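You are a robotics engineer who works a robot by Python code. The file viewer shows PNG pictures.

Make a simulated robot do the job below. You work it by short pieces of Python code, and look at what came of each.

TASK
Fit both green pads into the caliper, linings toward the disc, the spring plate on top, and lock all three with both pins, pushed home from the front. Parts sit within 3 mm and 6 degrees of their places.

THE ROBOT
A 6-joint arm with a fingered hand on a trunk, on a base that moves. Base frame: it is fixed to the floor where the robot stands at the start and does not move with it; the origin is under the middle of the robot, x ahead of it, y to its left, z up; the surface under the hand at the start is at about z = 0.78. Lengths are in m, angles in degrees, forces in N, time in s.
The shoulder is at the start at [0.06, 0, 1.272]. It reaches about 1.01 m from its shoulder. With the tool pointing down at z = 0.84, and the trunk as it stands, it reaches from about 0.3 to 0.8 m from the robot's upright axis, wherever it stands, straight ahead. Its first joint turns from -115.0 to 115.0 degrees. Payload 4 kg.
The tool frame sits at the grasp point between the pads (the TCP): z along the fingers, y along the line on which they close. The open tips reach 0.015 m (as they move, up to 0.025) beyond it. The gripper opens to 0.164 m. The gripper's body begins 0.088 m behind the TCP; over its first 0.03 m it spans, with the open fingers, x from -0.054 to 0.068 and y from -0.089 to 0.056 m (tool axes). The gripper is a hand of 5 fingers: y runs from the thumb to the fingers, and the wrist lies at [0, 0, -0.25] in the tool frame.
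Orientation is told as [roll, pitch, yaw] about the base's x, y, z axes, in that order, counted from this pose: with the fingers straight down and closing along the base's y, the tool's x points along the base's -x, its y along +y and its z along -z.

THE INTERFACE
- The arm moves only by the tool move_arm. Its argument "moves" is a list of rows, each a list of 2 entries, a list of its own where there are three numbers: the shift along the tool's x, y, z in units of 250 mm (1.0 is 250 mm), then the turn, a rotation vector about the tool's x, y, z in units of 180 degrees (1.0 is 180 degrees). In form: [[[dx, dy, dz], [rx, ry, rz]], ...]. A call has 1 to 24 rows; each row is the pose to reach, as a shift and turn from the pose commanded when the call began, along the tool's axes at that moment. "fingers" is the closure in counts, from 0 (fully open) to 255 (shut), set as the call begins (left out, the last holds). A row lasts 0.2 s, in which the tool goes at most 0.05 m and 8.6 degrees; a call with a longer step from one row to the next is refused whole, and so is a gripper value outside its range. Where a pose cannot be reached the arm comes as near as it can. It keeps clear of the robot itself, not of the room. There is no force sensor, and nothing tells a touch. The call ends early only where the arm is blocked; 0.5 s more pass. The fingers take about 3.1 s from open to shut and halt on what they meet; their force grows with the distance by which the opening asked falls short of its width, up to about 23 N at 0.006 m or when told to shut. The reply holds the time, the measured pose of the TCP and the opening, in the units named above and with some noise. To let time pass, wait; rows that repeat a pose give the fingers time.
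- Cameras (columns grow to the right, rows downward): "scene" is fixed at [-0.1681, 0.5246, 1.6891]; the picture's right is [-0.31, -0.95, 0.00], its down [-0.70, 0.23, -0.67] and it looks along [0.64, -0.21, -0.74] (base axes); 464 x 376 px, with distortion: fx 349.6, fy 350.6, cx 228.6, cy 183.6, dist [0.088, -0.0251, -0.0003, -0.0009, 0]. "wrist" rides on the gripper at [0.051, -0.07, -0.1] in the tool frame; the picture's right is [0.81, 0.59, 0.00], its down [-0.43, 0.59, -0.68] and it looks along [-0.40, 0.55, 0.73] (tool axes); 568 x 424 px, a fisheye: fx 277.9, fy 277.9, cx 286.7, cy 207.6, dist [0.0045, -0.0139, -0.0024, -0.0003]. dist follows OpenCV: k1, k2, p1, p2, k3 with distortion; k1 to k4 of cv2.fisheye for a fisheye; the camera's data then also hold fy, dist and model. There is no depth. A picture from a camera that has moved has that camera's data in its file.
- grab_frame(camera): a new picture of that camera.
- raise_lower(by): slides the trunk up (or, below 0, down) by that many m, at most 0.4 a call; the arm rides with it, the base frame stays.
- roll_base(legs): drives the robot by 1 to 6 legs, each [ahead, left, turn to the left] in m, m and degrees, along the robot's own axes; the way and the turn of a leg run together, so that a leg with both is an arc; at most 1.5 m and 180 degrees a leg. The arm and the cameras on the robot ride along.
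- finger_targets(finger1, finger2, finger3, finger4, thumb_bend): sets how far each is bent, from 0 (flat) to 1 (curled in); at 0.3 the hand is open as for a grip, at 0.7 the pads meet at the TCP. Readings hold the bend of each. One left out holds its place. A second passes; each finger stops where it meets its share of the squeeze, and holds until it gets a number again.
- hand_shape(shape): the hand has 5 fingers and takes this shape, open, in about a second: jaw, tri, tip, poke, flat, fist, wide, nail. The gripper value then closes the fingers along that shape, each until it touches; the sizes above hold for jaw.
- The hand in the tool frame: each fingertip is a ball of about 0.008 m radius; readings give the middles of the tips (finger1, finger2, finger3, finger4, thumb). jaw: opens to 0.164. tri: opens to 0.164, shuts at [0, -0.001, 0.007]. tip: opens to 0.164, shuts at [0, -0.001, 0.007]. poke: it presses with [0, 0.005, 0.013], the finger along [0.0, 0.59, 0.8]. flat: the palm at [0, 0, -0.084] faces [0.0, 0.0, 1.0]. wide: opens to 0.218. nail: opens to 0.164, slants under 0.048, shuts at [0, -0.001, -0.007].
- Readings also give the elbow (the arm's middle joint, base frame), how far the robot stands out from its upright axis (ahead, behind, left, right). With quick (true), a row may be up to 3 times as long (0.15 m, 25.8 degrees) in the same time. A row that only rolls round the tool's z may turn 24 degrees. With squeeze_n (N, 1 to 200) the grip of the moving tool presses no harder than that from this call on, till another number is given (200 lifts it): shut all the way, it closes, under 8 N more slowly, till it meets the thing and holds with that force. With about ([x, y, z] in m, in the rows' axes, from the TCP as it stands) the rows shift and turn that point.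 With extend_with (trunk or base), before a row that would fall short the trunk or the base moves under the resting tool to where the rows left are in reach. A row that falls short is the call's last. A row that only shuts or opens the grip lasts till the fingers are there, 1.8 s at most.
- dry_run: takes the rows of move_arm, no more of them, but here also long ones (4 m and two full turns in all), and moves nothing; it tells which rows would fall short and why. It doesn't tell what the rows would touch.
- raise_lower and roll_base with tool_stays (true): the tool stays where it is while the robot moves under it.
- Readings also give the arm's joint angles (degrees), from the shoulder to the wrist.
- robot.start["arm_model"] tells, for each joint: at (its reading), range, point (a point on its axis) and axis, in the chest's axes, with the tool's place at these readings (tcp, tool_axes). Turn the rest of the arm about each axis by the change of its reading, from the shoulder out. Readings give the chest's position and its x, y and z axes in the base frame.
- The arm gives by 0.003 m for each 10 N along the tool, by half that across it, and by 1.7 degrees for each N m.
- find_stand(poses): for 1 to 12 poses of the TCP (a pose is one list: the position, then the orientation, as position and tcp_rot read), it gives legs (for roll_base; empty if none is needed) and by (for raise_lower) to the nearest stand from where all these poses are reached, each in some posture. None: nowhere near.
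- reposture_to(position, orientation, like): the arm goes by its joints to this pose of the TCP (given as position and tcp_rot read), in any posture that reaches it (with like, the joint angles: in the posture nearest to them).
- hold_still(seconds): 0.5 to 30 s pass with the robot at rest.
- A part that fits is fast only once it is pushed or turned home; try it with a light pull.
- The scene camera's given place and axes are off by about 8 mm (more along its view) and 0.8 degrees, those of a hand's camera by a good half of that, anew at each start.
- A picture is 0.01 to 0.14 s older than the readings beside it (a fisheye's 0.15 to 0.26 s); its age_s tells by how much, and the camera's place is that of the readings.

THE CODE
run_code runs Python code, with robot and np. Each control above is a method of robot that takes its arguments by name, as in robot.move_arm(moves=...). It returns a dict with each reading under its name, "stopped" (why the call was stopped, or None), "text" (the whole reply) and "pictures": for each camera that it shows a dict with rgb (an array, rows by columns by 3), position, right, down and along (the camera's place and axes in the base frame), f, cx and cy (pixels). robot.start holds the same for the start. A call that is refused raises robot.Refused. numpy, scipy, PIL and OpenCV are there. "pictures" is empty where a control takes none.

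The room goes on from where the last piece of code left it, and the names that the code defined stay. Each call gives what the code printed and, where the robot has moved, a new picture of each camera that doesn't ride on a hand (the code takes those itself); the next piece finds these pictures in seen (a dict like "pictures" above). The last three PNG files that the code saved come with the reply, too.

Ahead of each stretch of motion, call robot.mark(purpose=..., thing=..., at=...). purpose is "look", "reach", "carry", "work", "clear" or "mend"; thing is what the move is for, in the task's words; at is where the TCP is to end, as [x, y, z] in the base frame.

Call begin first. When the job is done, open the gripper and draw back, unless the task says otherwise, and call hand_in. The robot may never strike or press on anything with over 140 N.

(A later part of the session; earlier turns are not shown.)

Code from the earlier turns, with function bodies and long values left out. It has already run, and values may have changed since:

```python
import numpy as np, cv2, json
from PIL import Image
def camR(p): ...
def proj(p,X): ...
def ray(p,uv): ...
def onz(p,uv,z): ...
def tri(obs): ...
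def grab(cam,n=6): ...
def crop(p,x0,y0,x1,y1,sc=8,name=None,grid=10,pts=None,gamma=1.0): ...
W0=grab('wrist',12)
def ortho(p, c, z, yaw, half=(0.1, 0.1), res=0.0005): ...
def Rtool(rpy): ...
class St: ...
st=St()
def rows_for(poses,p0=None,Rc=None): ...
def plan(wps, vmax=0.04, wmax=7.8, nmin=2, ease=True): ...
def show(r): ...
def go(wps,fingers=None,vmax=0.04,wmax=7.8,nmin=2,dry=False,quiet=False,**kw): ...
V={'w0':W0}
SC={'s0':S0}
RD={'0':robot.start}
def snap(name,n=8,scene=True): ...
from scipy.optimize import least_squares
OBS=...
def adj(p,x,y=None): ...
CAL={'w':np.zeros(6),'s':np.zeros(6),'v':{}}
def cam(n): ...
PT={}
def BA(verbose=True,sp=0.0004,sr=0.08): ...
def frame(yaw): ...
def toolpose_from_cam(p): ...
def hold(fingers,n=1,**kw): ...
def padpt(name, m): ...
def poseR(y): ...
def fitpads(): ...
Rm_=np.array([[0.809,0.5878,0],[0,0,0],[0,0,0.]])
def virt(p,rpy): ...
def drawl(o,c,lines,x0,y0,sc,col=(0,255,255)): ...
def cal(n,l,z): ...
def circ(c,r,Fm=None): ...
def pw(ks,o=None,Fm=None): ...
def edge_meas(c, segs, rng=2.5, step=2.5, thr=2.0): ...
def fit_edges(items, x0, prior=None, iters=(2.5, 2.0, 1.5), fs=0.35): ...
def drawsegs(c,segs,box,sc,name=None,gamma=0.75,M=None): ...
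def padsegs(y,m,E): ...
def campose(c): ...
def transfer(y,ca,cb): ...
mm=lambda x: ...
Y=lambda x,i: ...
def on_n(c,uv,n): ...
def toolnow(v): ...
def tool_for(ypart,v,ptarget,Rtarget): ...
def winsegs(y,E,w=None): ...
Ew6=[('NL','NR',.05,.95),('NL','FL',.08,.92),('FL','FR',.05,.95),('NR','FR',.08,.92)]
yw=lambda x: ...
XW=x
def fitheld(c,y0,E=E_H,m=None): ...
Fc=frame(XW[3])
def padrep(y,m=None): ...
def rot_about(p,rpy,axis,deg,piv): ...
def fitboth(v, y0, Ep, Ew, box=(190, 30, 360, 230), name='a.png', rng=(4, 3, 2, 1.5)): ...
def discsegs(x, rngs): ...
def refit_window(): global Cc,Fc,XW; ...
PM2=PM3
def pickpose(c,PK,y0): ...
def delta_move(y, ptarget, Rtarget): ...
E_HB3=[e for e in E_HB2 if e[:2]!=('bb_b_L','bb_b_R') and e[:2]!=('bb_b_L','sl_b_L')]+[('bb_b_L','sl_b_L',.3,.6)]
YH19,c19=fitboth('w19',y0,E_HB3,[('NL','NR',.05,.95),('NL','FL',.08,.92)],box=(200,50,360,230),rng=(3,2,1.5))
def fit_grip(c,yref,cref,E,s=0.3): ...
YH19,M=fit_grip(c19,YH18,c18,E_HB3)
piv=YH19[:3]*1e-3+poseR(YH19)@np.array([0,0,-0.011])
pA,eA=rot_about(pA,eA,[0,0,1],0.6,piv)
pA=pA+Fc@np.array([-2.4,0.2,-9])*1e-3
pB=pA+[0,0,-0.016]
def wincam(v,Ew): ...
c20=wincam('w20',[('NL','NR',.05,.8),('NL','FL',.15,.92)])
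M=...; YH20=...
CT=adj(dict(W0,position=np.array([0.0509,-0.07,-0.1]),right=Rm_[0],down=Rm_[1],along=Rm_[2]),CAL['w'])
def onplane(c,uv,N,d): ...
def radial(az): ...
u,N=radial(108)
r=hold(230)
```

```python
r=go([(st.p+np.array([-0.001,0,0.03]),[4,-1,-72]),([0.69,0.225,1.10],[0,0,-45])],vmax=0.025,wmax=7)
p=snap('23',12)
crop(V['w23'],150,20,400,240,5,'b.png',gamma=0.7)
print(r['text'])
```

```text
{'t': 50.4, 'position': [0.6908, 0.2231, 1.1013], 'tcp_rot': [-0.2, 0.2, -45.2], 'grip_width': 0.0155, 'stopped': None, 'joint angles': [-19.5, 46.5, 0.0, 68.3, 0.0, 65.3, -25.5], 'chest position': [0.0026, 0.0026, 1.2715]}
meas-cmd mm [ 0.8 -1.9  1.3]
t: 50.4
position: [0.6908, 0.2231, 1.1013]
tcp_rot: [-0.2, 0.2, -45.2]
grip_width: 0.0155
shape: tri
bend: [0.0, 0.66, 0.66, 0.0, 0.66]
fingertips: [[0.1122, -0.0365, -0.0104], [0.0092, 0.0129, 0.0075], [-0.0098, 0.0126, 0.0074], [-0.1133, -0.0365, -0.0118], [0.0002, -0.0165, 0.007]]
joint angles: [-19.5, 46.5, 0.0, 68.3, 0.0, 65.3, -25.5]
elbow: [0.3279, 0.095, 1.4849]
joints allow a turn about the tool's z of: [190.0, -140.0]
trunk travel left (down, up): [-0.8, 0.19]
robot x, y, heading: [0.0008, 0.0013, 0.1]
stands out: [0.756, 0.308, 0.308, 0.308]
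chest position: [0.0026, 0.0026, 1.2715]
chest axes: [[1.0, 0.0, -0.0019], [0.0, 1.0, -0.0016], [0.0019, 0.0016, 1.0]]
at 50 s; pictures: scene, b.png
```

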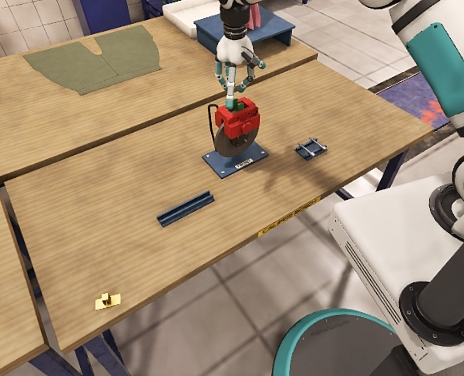

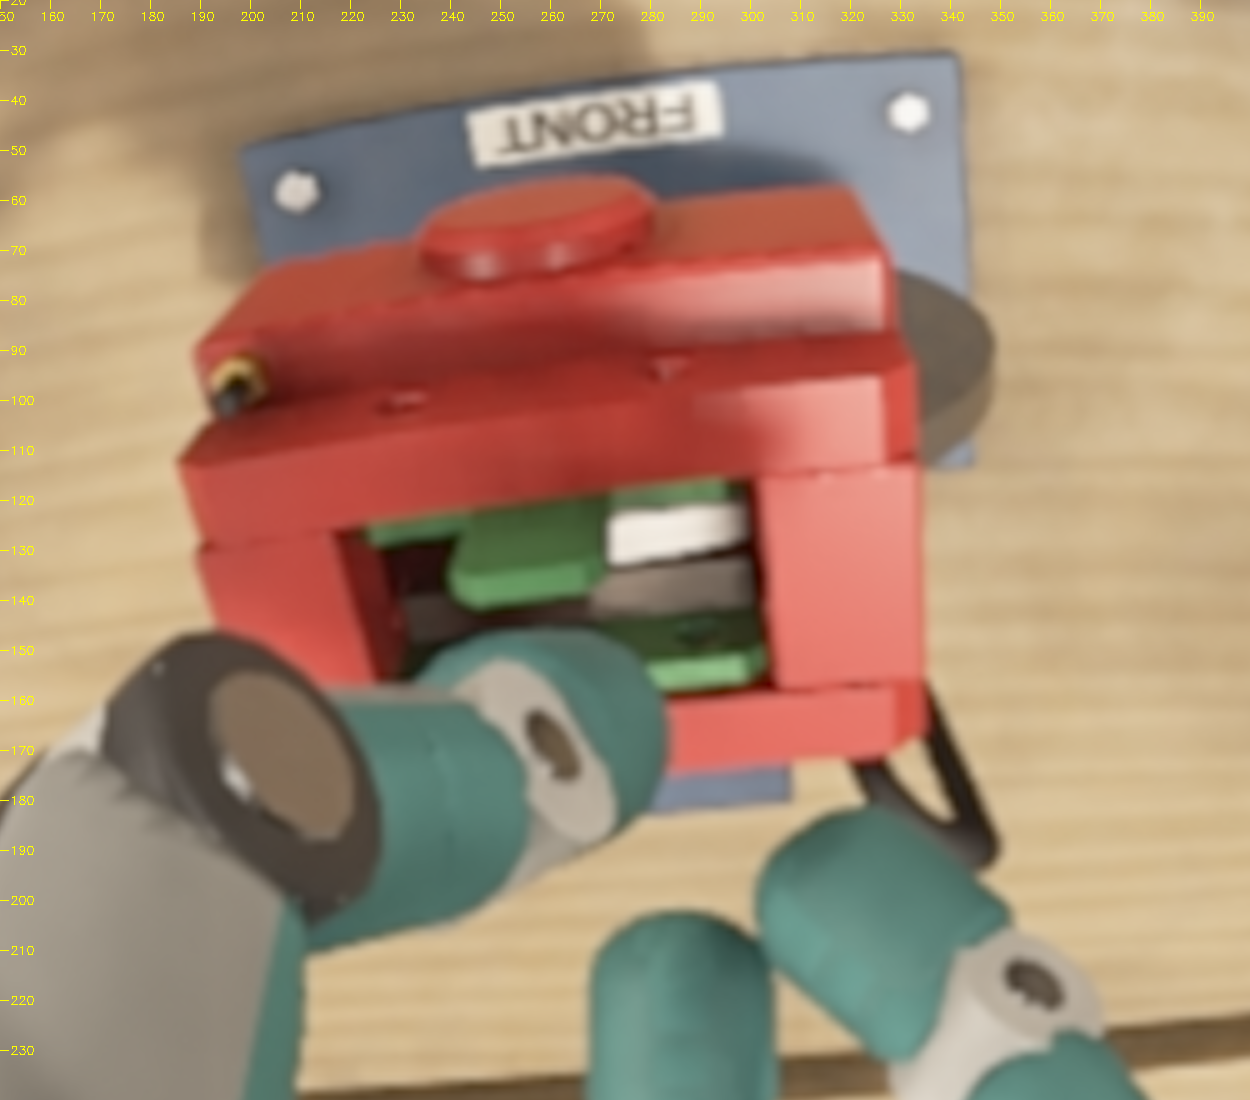

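```python
OBS['winNL']['w23']=(301.3,115.3);OBS['winFL']['w23']=(305.3,157.7);OBS['winNR']['w23']=(217,126);OBS['boltR']['w23']=(209.5,58.1);OBS['boltL']['w23']=(331.8,42.3);OBS['corner']['w23']=(342,30.8)
OBS['holeL'].update(w23=(283.7,93.7),w20=(294.8,97.5),w22=(297.7,117.7));OBS['holeR'].update(w23=(230.3,100.8),w20=(240.5,131.5))
OBS['winNL'].update(w22=(337,140.5),w20=(328.7,116.3));OBS['winFL'].update(w22=(365.5,186),w20=(356,160.7));OBS['boltR']['w20']=(214.8,78)
BA(False);refit_window()
En=[('tu_f_R','tu_f_L',.1,.9),('tu_b_R','tu_b_L',.1,.9),('su_f_R','tr_f_R',.1,.9)]
y0=np.r_[cal(-16.5,0,22)*1e3,0,0,XW[3]-180]
it=[(cam('w23'),lambda y:padsegs(y,PM2,En+[('su_f_L','tr_f_L',.1,.7),('tr_f_R','tl_f_R',.3,.9),('tr_b_L','tl_b_L',.3,.9)])),(cam('w22'),lambda y:padsegs(y,PM2,En+[('tr_f_R','tl_f_R',.2,.6)]))]
y,sd,e,M=fit_edges(it,y0,prior=lambda y:(y[3:]-y0[3:])/0.7,iters=(3,2,1.5));print(y.round(1),sd.round(1),e);padrep(y)
print(robot.find_stand(poses=[[0.3135,0.708,0.808,0,0,-4],[0.713,0.208,1.08,0,0,15],[0.62,-0.05,0.81,0,0,15]])['text'])
robot.mark(purpose='reach',thing='spring plate',at=[0.3135,0.712,0.808])
b0=np.array(st.r['robot x, y, heading'])
r=robot.roll_base(legs=[[0,0.11,0]]);print(r['text'])
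b1=np.array(r['robot x, y, heading']);st.r=r
Dz=frame(b1[2]-b0[2]);st.p=np.r_[b1[:2],0]+Dz@(st.p-np.r_[b0[:2],0]);st.rpy[2]+=b1[2]-b0[2];st.R=Rtool(st.rpy);print(st.p,st.rpy)
```

```text
wrist [ 0.3 -2.  -0.6] [ 0.24  0.05 -0.15] +- [0.6 1.5 1.5] [0.09 0.11 0.1 ] scene [ 2.2 12.4 10.4] [-0.06  0.34 -0.98]
caliper [ 713.34  208.11 1006.21   15.15]
winNL [-19.4  33.    0. ]
winFL [19.4 33.2 -0.2]
winNR [-19.2 -33.   -0.1]
winFR [ 19.2 -33.2   0.3]
holeL [-34.1  20.6 -13.4]
holeR [-34.1 -21.  -12.6]
[ 697.9  203.1 1027.7    0.1    0.5 -164.8] [0.4 0.2 0.4 0.3 0.3 0.3] 0.22188657950409446
top [-16.2  -0.8  21.5]; botbackL [-17.7 -33.  -62.5]; botbackR [-17.8  31.1 -62.6]; botlinL [ -4.2 -32.1 -63.1]; botlinR [ -4.2  30.2 -63.1]; holeL [-15.9 -21.7 -12.5]; holeR [-16.   20.  -12.6]; 
legs: [[0.15, 0.15, 0.0]]
by: 0.0
t: 52.2
position: [0.6888, 0.3322, 1.1012]
tcp_rot: [-0.2, 0.1, -45.3]
grip_width: 0.0155
shape: tri
bend: [0.0, 0.66, 0.66, 0.0, 0.66]
fingertips: [[0.1122, -0.0365, -0.0104], [0.0092, 0.0129, 0.0075], [-0.0098, 0.0126, 0.0074], [-0.1133, -0.0365, -0.0118], [0.0002, -0.0165, 0.007]]
joint angles: [-19.5, 46.4, 0.0, 68.4, 0.0, 65.2, -25.4]
elbow: [0.3255, 0.2039, 1.4866]
trunk travel left (down, up): [-0.8, 0.19]
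robot x, y, heading: [0.0, 0.1064, 0.1]
stands out: [0.756, 0.308, 0.308, 0.308]
chest position: [0.0022, 0.1098, 1.2718]
chest axes: [[1.0, 0.0, -0.002], [-0.0001, 1.0, -0.0016], [0.002, 0.0016, 1.0]]
[0.6892 0.3301 1.1   ] [  0.  -0. -45.]
at 52 s; pictures: scene
```

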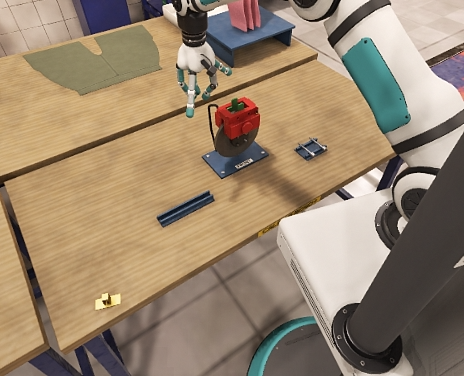

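```python
st.p+=np.array([0.0003,0.002,0])
W=[([0.50,0.55,1.04],[0,0,-25]),([0.335,0.70,0.93],[0,0,-6]),([0.3135,0.714,0.865],[0,0,-4])]
r=go(W,fingers=205,vmax=0.045)
p=snap('24',12)
crop(p,0,0,568,424,2.4,'a.png',grid=40,pts=proj(cam('w24'),np.array([PT[k] for k in('spTop','spFR','spNR')])))
crop(p,220,60,360,180,9,'b.png',gamma=1)
```

```text
{'t': 56.0, 'position': [0.3134, 0.716, 0.8661], 'tcp_rot': [0.1, 0.3, -4.4], 'grip_width': 0.0319, 'stopped': None, 'joint angles': [-67.2, 66.7, 0.0, 67.9, 0.5, 45.2, -18.8], 'chest position': [0.0009, 0.1134, 1.2719]}
meas-cmd mm [-0.1  2.   1.1]
at 56 s; pictures: scene, a.png, b.png
```

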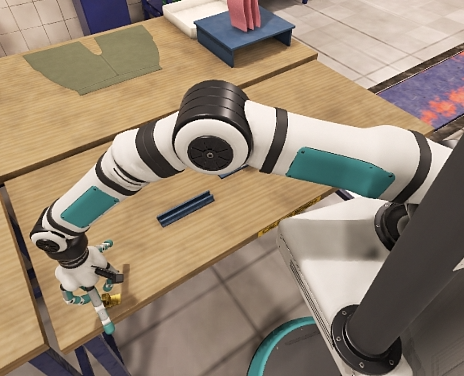

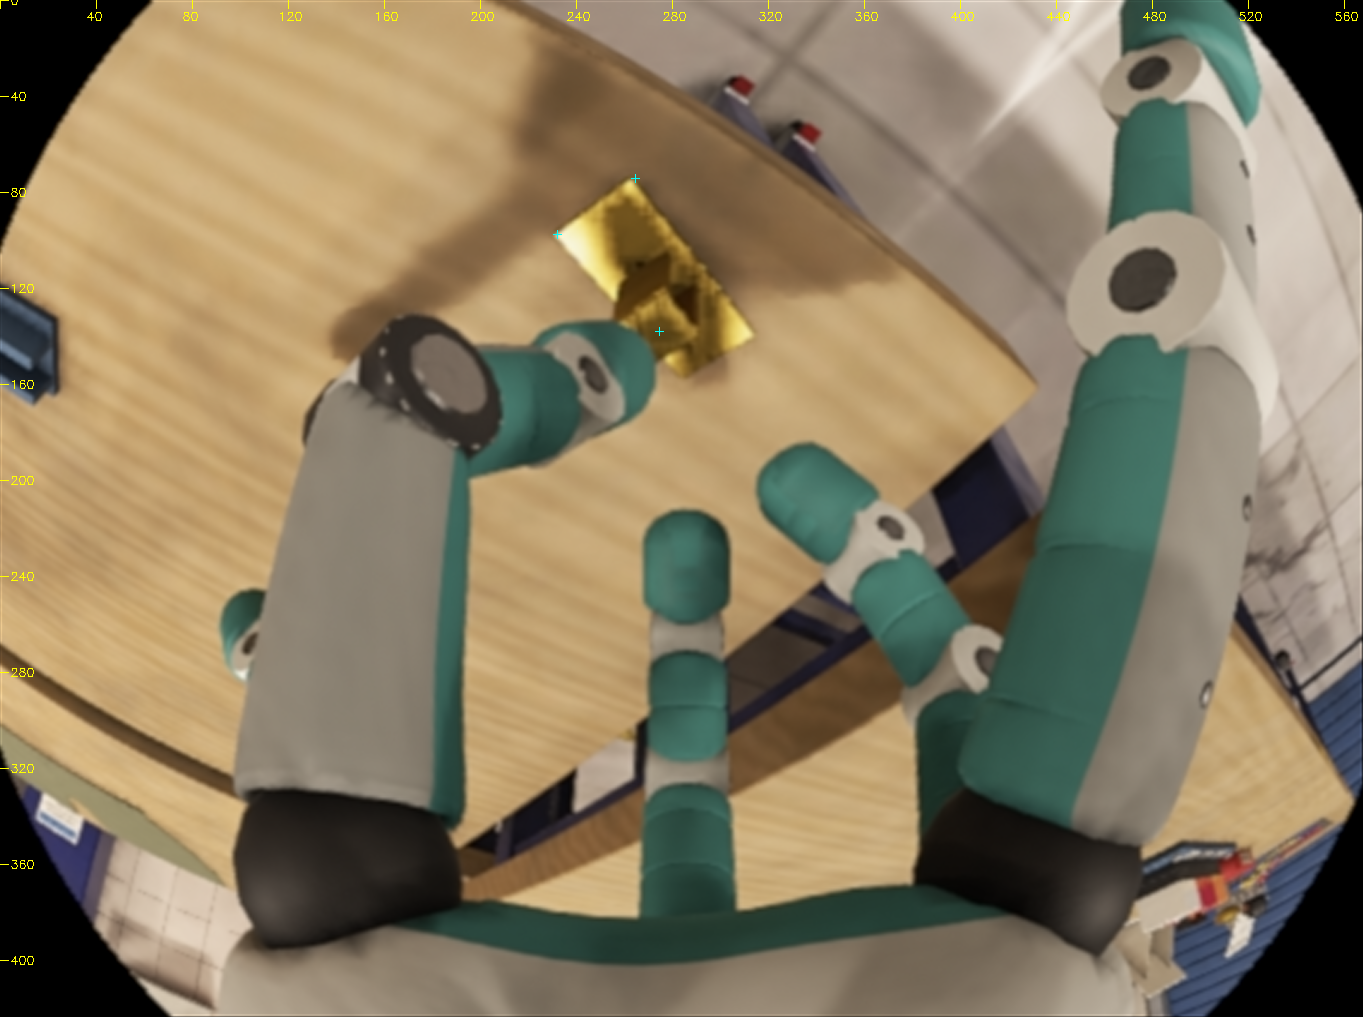

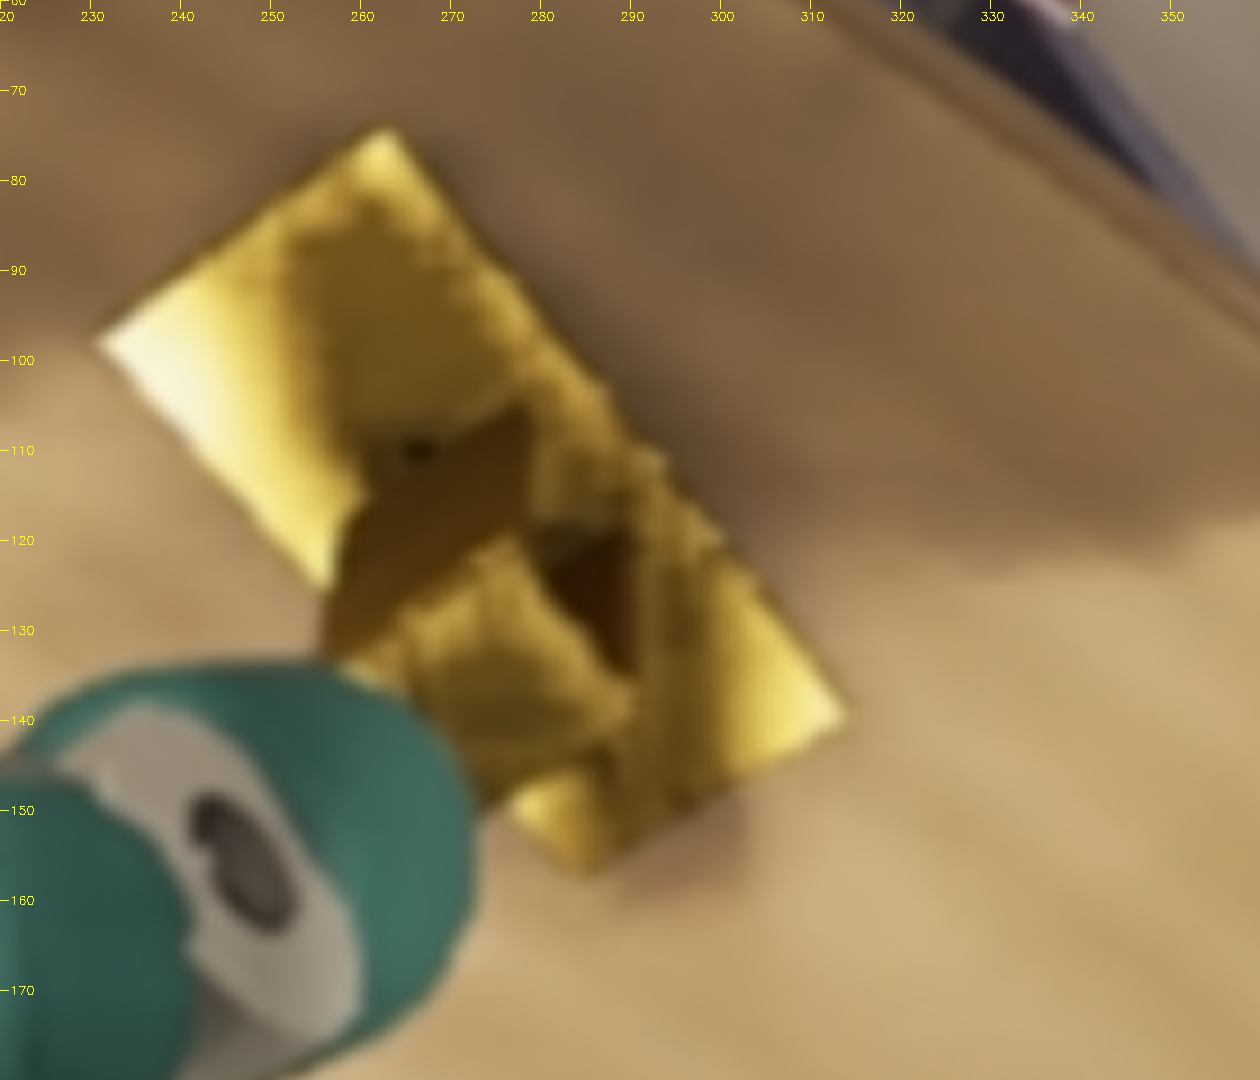

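```python
def sppt(n,m):
    k,c=n.split('_');sn=1 if c[0]=='F' else -1;sl=1 if c[1]=='L' else -1
    return np.array({'p':[sn*m[0],sl*m[1],0],'t':[sn*m[2],sl*m[3],m[4]],'b':[sn*m[2],sl*m[3],0]}[k])*1e-3
SO={'w24':dict(p_FR=(230.3,98),p_NR=(263,73.8),p_NL=(314.3,139.5),p_FL=(285,158),t_NR=(277,119.3),t_FR=(255.5,133),t_NL=(291,138.5),b_NR=(279,104.3),b_NL=(290,118.8)),
's0':dict(p_FL=(94.7,299.6),p_NL=(94.7,309.6),p_FR=(120,293),p_NR=(120,303),t_FL=(101.2,293.6),t_FR=(107.6,292.2),t_NR=(107.6,298.6),t_NL=(101.4,299.9)),
'w13':dict(p_FR=(221,269.2),p_NR=(228.5,279.3),t_FL=(198,288.7),t_NR=(211.3,293.7),t_NL=(203,295.3))}
def res(x):
    r=[]
    for v,o in SO.items():
        c=cam(v)
        if v=='w24':c['position']=c['position']+np.r_[x[9:11],0]*1e-3
        r.append((proj(c,np.array([sppt(n,x[4:9]) for n in o])@frame(x[3]).T+x[:3]*1e-3)-np.array(list(o.values()))).ravel())
    return np.r_[np.concatenate(r),x[9:11]/3,(x[2]-781.5)/2]
s=least_squares(res,[314,708,781,-4,13,31,9,8,28,0,0],loss='soft_l1');print(s.x.round(1),s.fun.round(1));XS=s.x
print(toolpose_from_cam(V['w24']))
```

```text
[315.3 709.2 782.   -4.7  14.1  31.5   8.5   7.6  27.5  -0.2   1.2] [ 0.7 -0.7 -0.1 -0.4  0.7 -0.1 -0.4 -0.3 -0.2  0.9 -0.2  1.8  0.3 -0.9 -1.3 -0.3  0.4  0.9  0.2 -0.6 -0.1 -0.2 -0.2 -0.1  0.1 -0.   0.3  0.4  0.1  0.3  0.1
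  0.1  0.1  0.3 -0.3  0.4 -0.1 -0.2 -0.   0.3  0.1 -0.2  0.3 -1.  -0.1  0.4  0.2]
(array([0.31293359, 0.71677465, 0.86633064]), array([ 0.02557631,  0.4565998 , -4.31760622]))
at 56 s; pictures: none, as the robot has not moved
```

```python
robot.mark(purpose='reach',thing='spring plate',at=[0.316,0.7145,0.810])
def ft(**k):
    r=robot.finger_targets(**k);st.r=r;show(r);print(r['fingertips'],r['bend']);return r
r=ft(finger2=0.65,finger3=0.65,thumb_bend=0.585)
r=go([([0.3163,0.7122,0.8092],[0,-0.2,-4.4])],vmax=0.018);print(r['fingertips'],r['bend'])
p=snap('25',8);print(toolpose_from_cam(p))
crop(p,200,80,380,240,7,'b.png',gamma=0.9)
```

```text
{'t': 56.9, 'position': [0.3139, 0.7161, 0.8659], 'tcp_rot': [0.1, 0.3, -4.4], 'grip_width': 0.0986, 'stopped': None, 'joint angles': [-67.2, 66.8, 0.0, 67.8, 0.5, 45.2, -18.9], 'chest position': [0.0009, 0.1134, 1.2719]}
[[0.1122, -0.0365, -0.0104], [0.0112, 0.0145, 0.0069], [-0.011, 0.0148, 0.0066], [-0.1133, -0.0365, -0.0118], [-0.0005, -0.0327, 0.0075]] [0.0, 0.65, 0.65, 0.0, 0.58]
{'t': 58.2, 'position': [0.3182, 0.713, 0.8108], 'tcp_rot': [-0.1, -0.1, -4.3], 'grip_width': 0.0986, 'stopped': None, 'joint angles': [-67.0, 73.9, 0.0, 63.0, -0.2, 43.0, -18.6], 'chest position': [0.001, 0.1135, 1.2719]}
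meas-cmd mm [1.9 0.8 1.6]
[[0.1122, -0.0365, -0.0104], [0.0112, 0.0145, 0.0069], [-0.011, 0.0148, 0.0066], [-0.1133, -0.0365, -0.0118], [-0.0005, -0.0327, 0.0075]] [0.0, 0.65, 0.65, 0.0, 0.58]
(array([0.3174894 , 0.71287723, 0.81080729]), array([-0.26930771, -0.04231455, -4.34173082]))
at 58 s; pictures: scene, b.png
```

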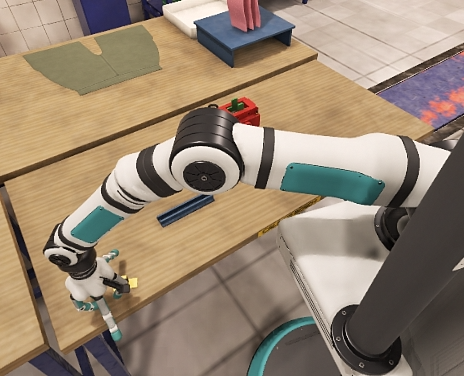

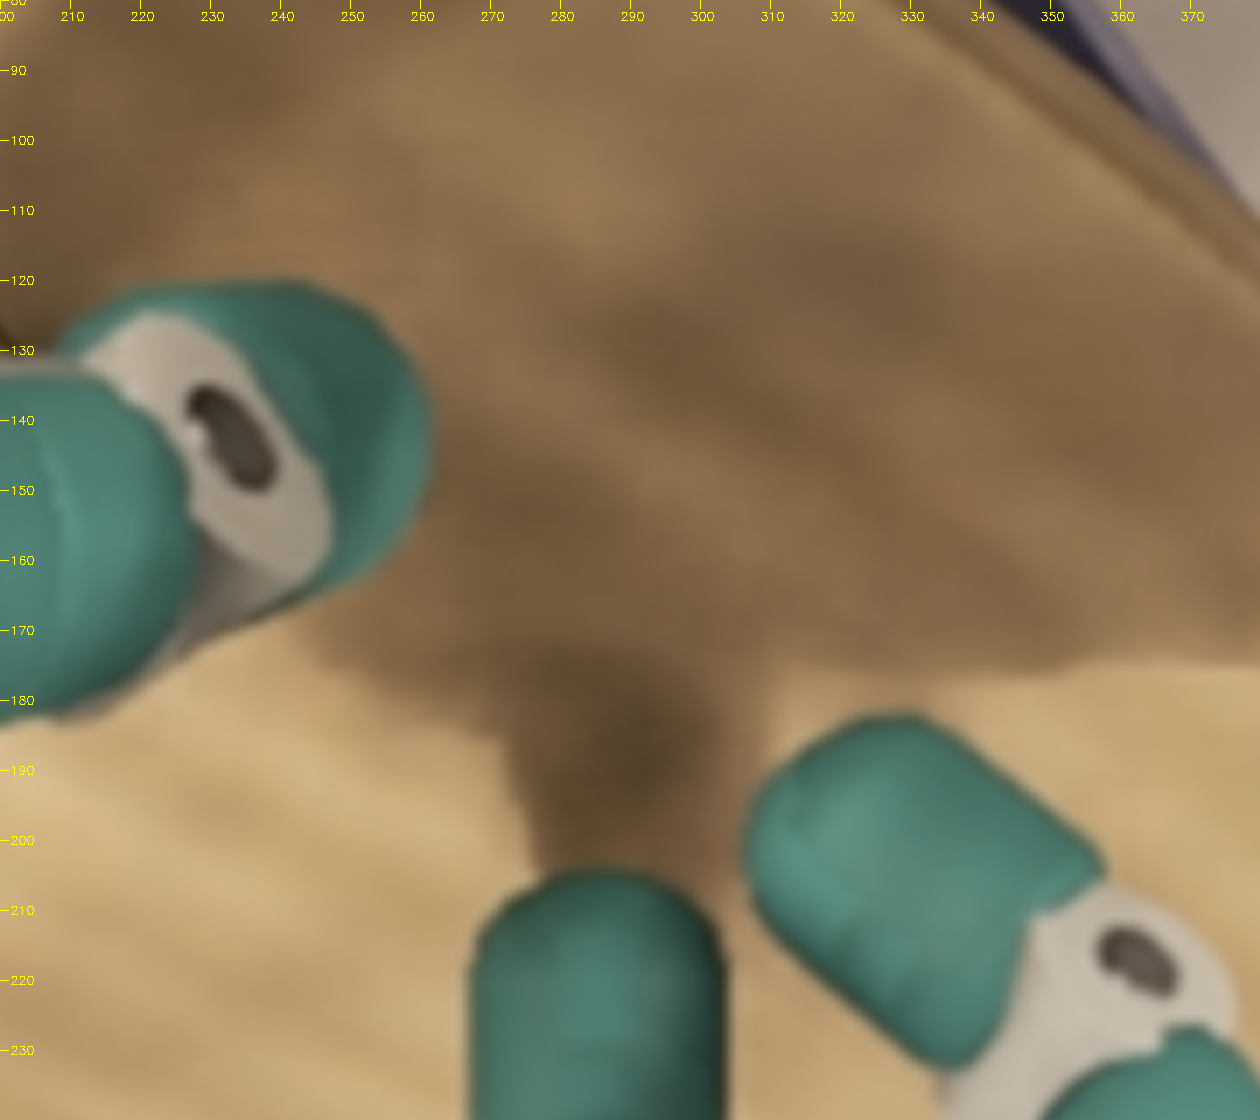

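```python
crop(V['w25'],0,0,568,424,2.4,'a.png',grid=40)
crop(SC['s25'],60,240,170,345,10,'b.png')
crop(SC['s24'],60,240,170,345,10,'c.png')
```

```text
at 58 s; pictures: a.png, b.png, c.png
```

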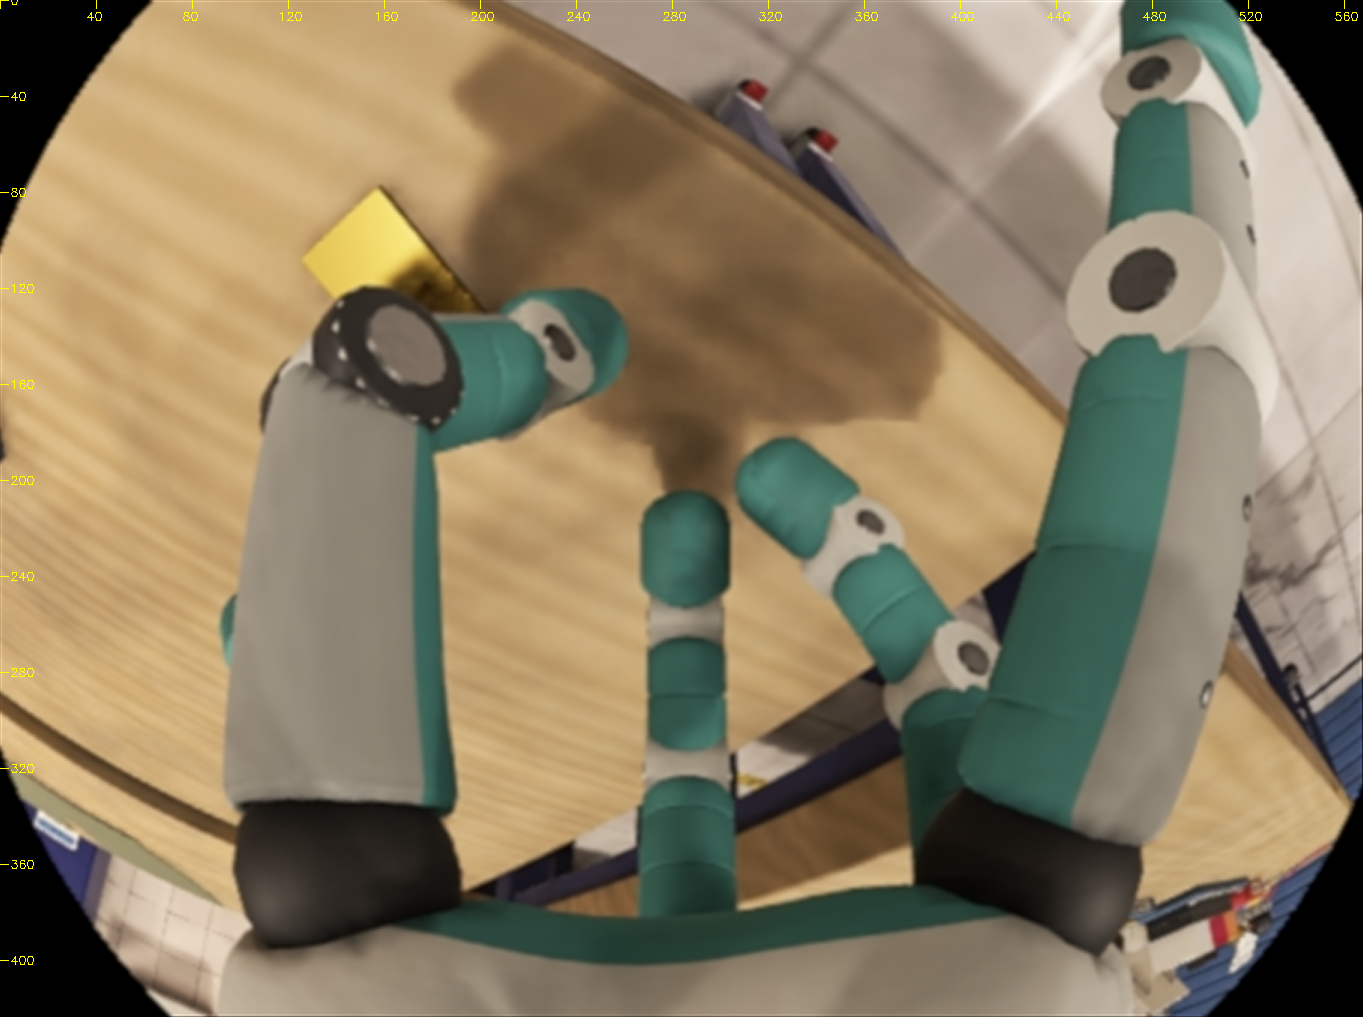

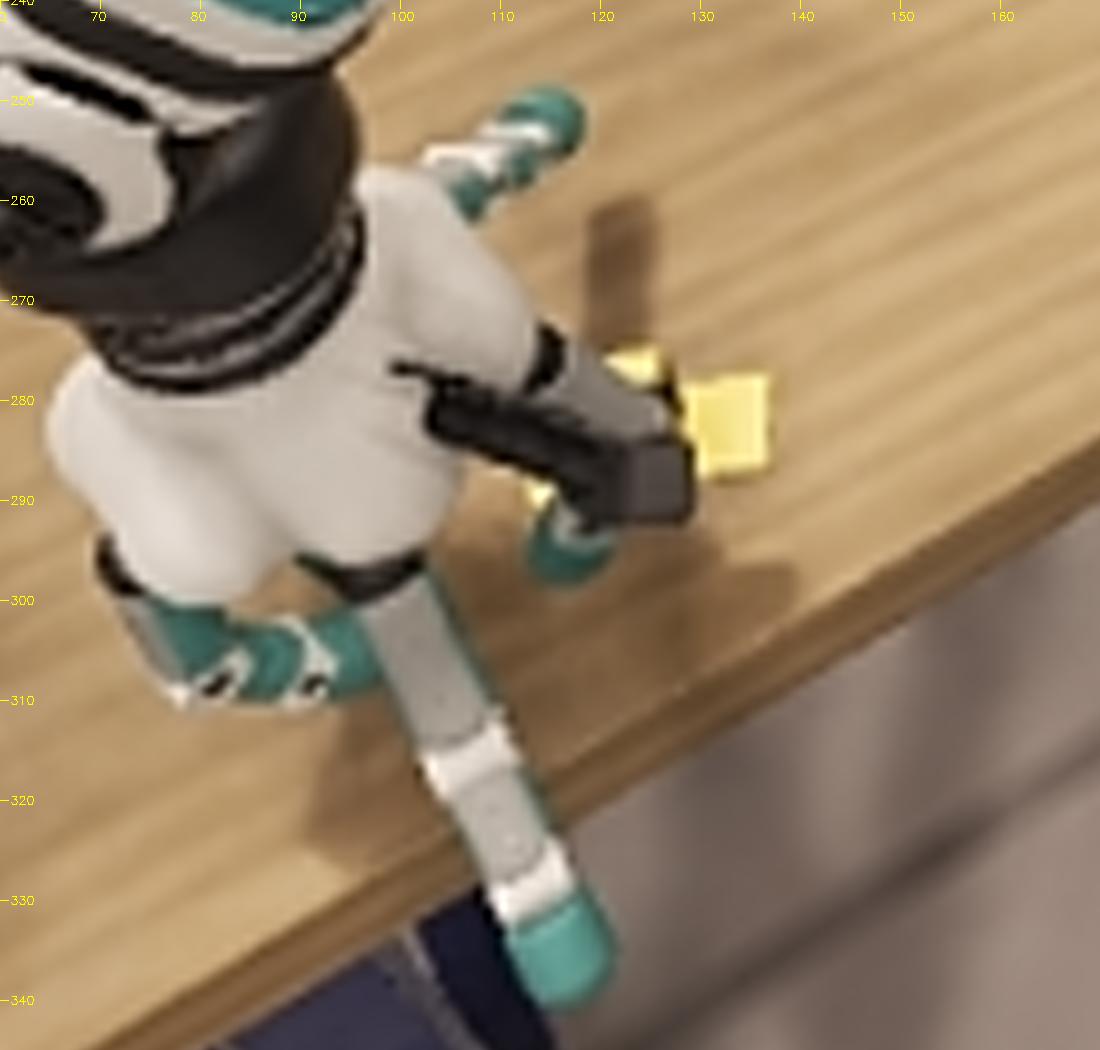

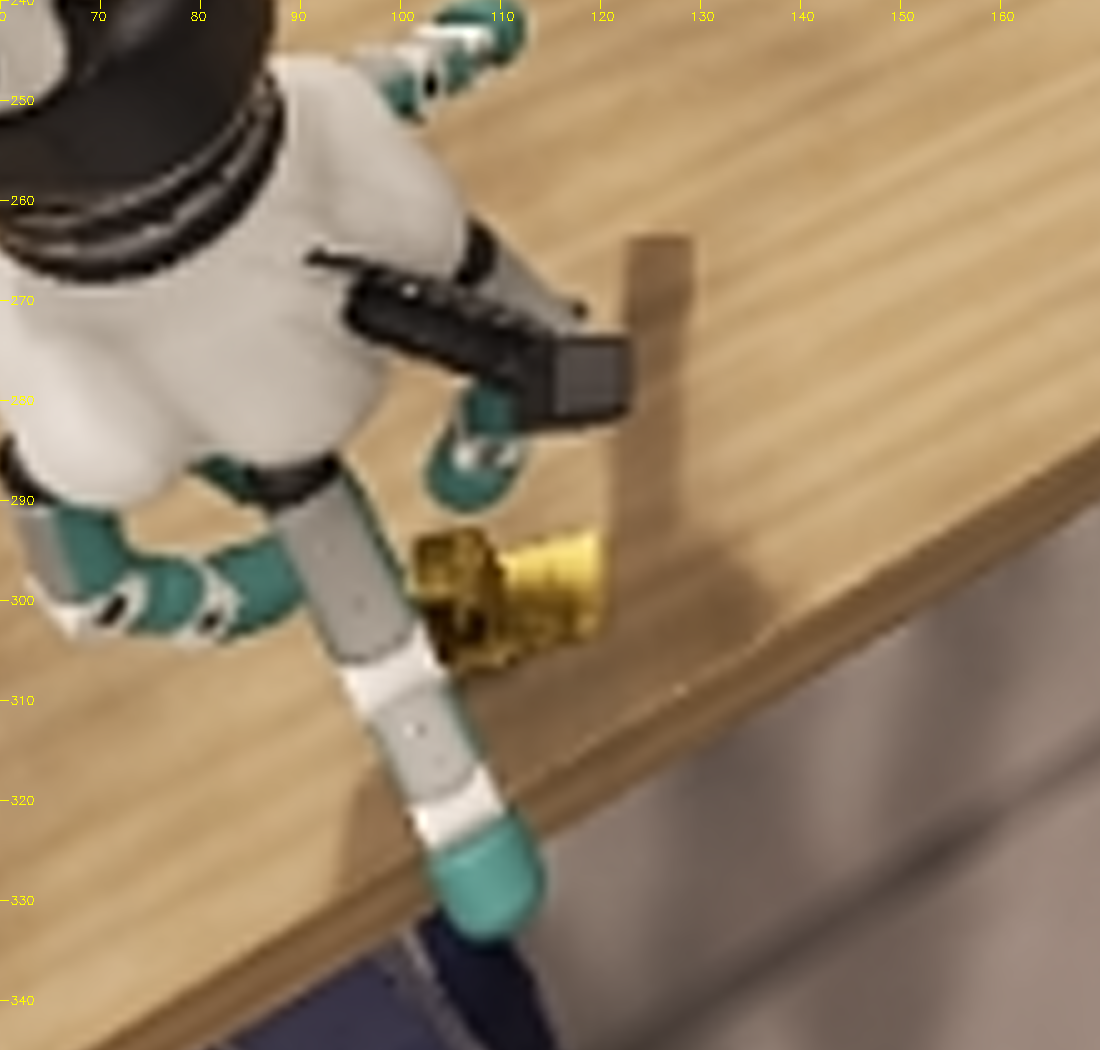

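```python
c25=cam('w25')
def spsegs(y,m,E=None):
    R=poseR(y);o=y[:3]*1e-3
    if E is None:E=[(k+'_'+a,k+'_'+b,0,1) for k in 'pt' for a,b in(('FL','FR'),('FR','NR'),('NR','NL'),('NL','FL'))]+[('b_'+a,'t_'+a,0,1) for a in('FL','FR','NR','NL')]
    return [(R@sppt(a,m)+o,R@sppt(b,m)+o,t0,t1) for a,b,t0,t1 in E]
SM=XS[4:9].copy();yS=np.r_[XS[0]+.2,XS[1]-1.2,XS[2],0,0,XS[3]]
o=drawsegs(c25,spsegs(yS,SM),(100,60,380,260),4.8)
pt,Rt=toolnow('w25')
for f in RD['25']['fingertips']:
    X=pt+Rt@np.array(f);uv=proj(c25,X)[0];d=np.linalg.norm(X-c25['position']);cv2.circle(o,(int((uv[0]-100)*4.8),int((uv[1]-60)*4.8)),int(278*0.008/d*4.8),(255,0,255),1)
Image.fromarray(o).save('a.png')
A=onz(c25,[(126,108),(158.3,77),(202,129)],0.7815);print(A)
B=onz(cam('s25'),[(136.5,277.3),(137,286.5),(112.5,290)],0.7815);print(B,onz(cam('s25'),[(125.7,274.7)],0.809))
d=A[2]-A[1];d/=np.linalg.norm(d);print('yaw',np.degrees(np.arctan2(-d[0],d[1])),'centre',(A[0]+A[1])/2+0.0312*d)
```

```text
[[0.3559823  0.62468739 0.7815    ]
 [0.32875978 0.62911497 0.7815    ]
 [0.33483633 0.66503702 0.7815    ]]
[[0.35717604 0.62852364 0.7815    ]
 [0.32971782 0.63107284 0.7815    ]
 [0.34196597 0.69397451 0.7815    ]] [[0.35827108 0.65138002 0.809     ]]
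yaw -9.60123789265772 centre [0.34757489 0.65766414 0.7815    ]
at 58 s; pictures: a.png
```

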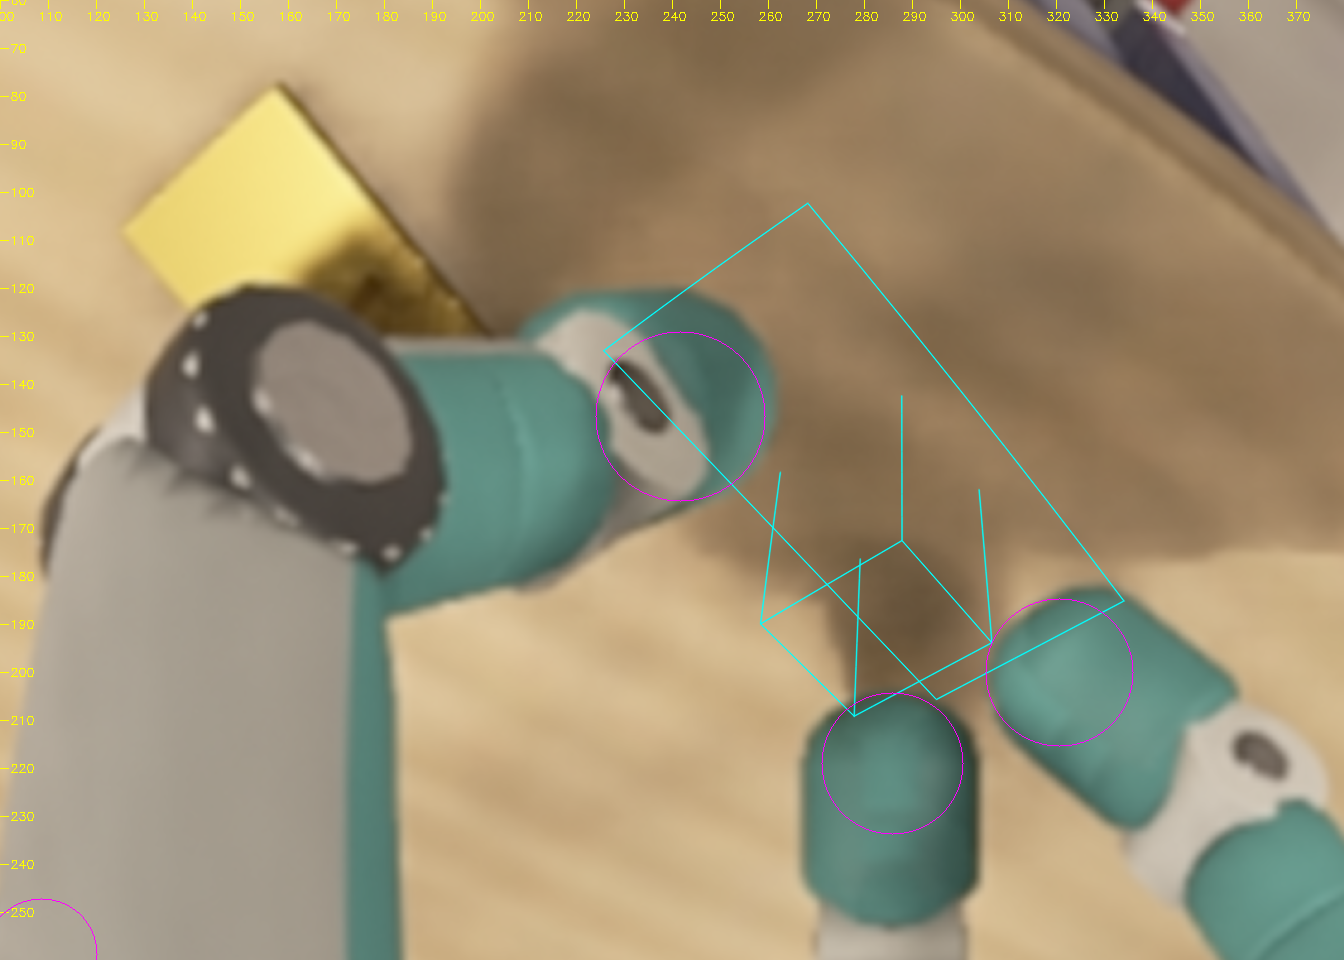

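```python
robot.mark(purpose='mend',thing='spring plate',at=[0.349,0.664,0.810])
r=go([([0.3170,0.7115,0.842],[0,-0.2,-4.6]),([0.3478,0.6635,0.858],[0,-0.2,-9.4])],fingers=178,vmax=0.02);print(r['fingertips'])
p=snap('26',10);print(toolpose_from_cam(p))
c26=cam('w26');yS=np.r_[347.6,657.7,782,0,0,-9.6]
drawsegs(c26,spsegs(yS,SM),(210,50,350,190),8,'a.png',gamma=1)
```

```text
{'t': 60.0, 'position': [0.3499, 0.6639, 0.8594], 'tcp_rot': [-0.1, 0.1, -9.6], 'grip_width': 0.0484, 'stopped': None, 'joint angles': [-62.5, 63.3, 0.0, 76.5, 0.0, 39.9, -17.9], 'chest position': [0.0011, 0.1132, 1.2719]}
meas-cmd mm [2.1 0.4 1.4]
[[0.1122, -0.0365, -0.0104], [0.0192, 0.0256, 0.0069], [-0.0188, 0.0265, 0.0071], [-0.1133, -0.0365, -0.0118], [-0.0005, -0.0327, 0.0075]]
(array([0.34952427, 0.66426009, 0.85883702]), array([-0.05552104, -0.00075342, -9.58286153]))
at 60 s; pictures: scene, a.png
```

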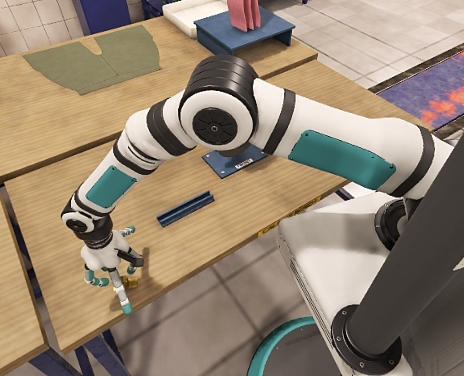

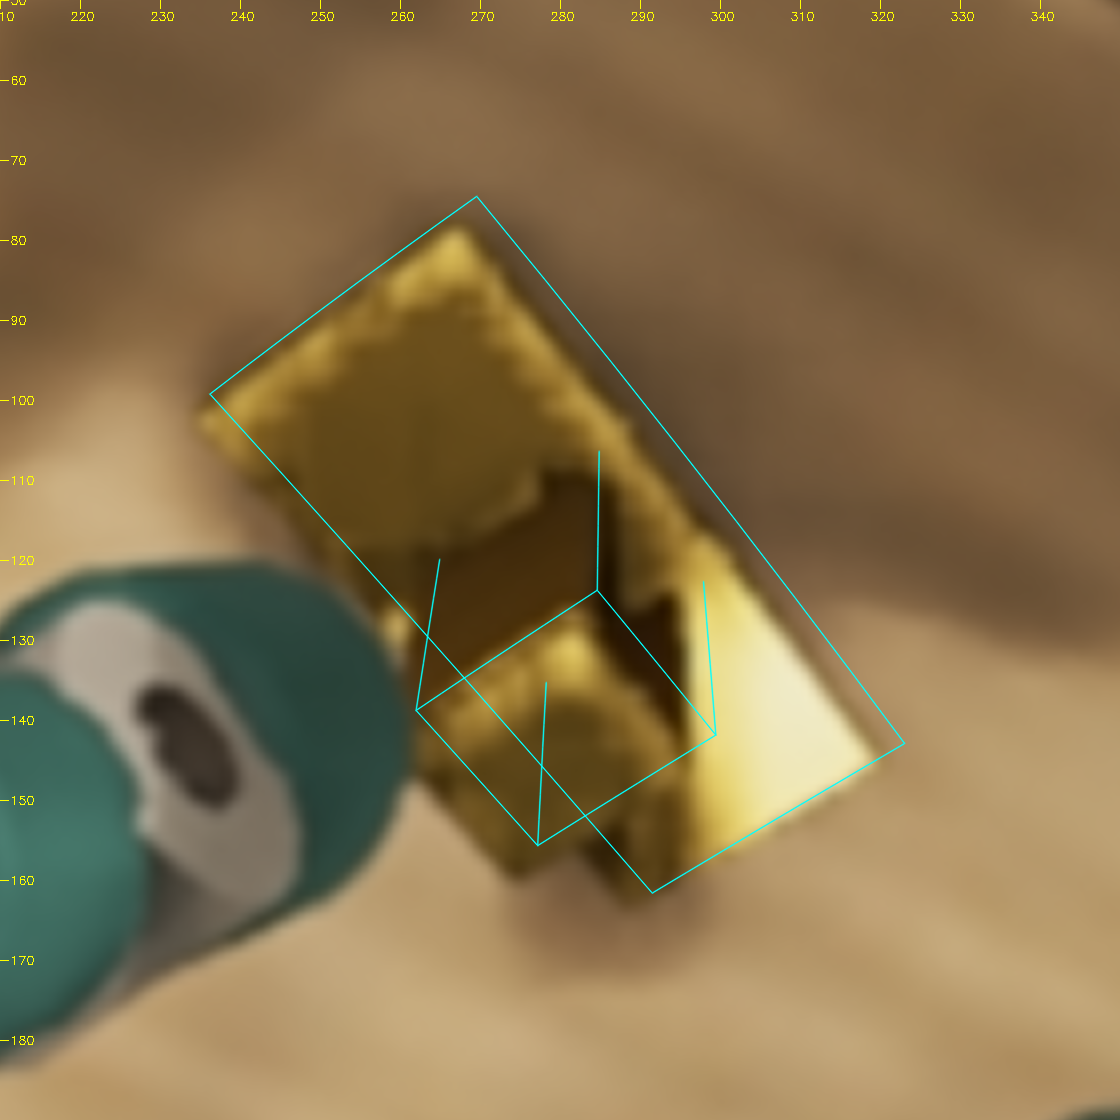

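```python
SO2={'w26':dict(p_NR=(267.3,78),p_FR=(234,102.5),p_NL=(320.3,146),p_FL=(288.5,164.3),t_FL=(274.7,160.5),t_NR=(282,126.5),t_NL=(296,145),b_NL=(294.5,123)),
'w25':dict(p_FR=(126,108),p_NR=(157.8,77.5)),'s25':dict(p_FR=(136.5,277.3),p_NR=(137,286.5))}
def res(x):
    r=[]
    for i,(v,o) in enumerate(SO2.items()):
        c=cam(v)
        if v[0]=='w':c['position']=c['position']+x[9+3*i:12+3*i]*1e-3+x[15:18]*1e-3
        r.append((proj(c,np.array([sppt(n,x[4:9]) for n in o])@frame(x[3]).T+x[:3]*1e-3)-np.array(list(o.values()))).ravel())
    return np.r_[np.concatenate(r),x[9:15]/1.5,x[15:18]/[6,6,0.1],(x[2]-781.5)/4,(x[4:9]-SM)/2]
s=least_squares(res,np.r_[349,658,781.5,-9.6,SM,np.zeros(9)],loss='soft_l1');print(s.x.round(1),s.fun.round(1));X2=s.x
yS=np.r_[X2[:3]-X2[9:12]-X2[15:18],0,0,X2[3]];print(yS)
drawsegs(c26,spsegs(yS,X2[4:9]),(210,50,350,190),8,'a.png',gamma=1)
```

```text
[349.5 660.8 780.5  -9.8  14.1  31.6   8.7   7.6  27.9  -0.8  -0.2  -0.6   0.8   0.3   0.8  -0.5   2.7   0. ] [-0.4 -0.1  0.  -0.3 -0.3 -0.4  0.4 -0.4 -0.7 -1.5 -0.2  0.8  0.5  0.1  0.8  2.3 -0.5  0.2  0.4  0.   0.5 -0.2 -0.3  0.1 -0.5 -0.1 -0.4  0.5  0.2  0.5 -0.1
  0.4  0.  -0.2 -0.   0.   0.1 -0.   0.2]
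[350.80629883 658.23063996 781.09059449   0.           0.          -9.83513404]
at 60 s; pictures: a.png
```

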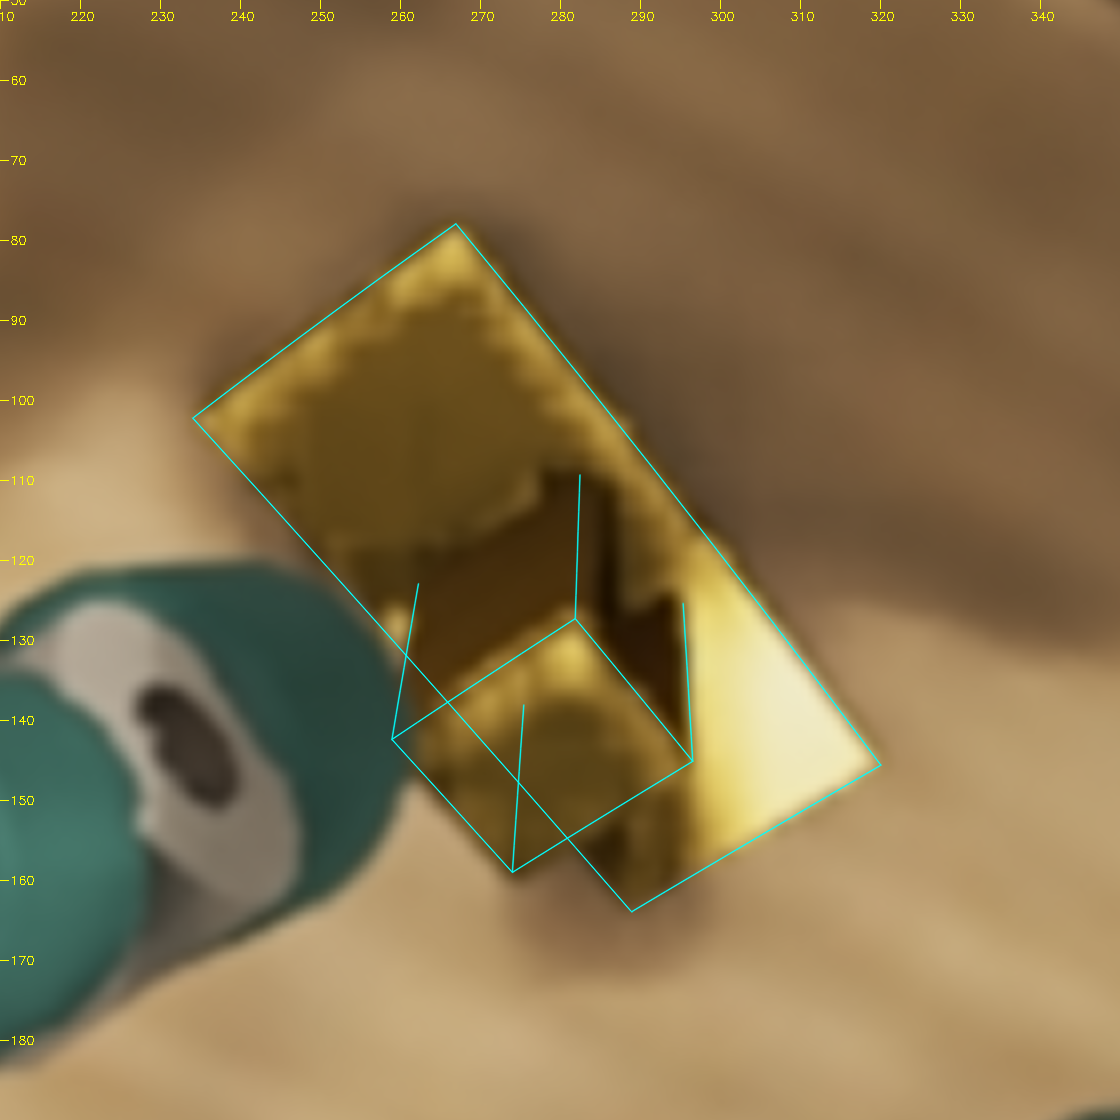

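```python
SM=X2[4:9].copy()
tp=st.p+np.array([0.0017,0.0005,-0.0492])
r=go([(tp+[0,0,0.025],[0,-0.1,-9.6]),(tp,[0,-0.1,-9.6])],vmax=0.009)
p=snap('27',10);print(toolpose_from_cam(p))
c27=cam('w27')
drawsegs(c27,spsegs(yS,SM),(200,80,380,240),7,'a.png',gamma=1)
```

```text
{'t': 61.8, 'position': [0.3514, 0.6649, 0.8109], 'tcp_rot': [-0.1, 0.1, -9.6], 'grip_width': 0.0484, 'stopped': None, 'joint angles': [-62.4, 69.9, 0.0, 72.0, 0.0, 37.9, -18.1], 'chest position': [0.0012, 0.1132, 1.2719]}
meas-cmd mm [1.9 0.9 2.1]
(array([0.35148143, 0.6655083 , 0.80968592]), array([-0.14926698, -0.07371497, -9.54594674]))
at 62 s; pictures: scene, a.png
```

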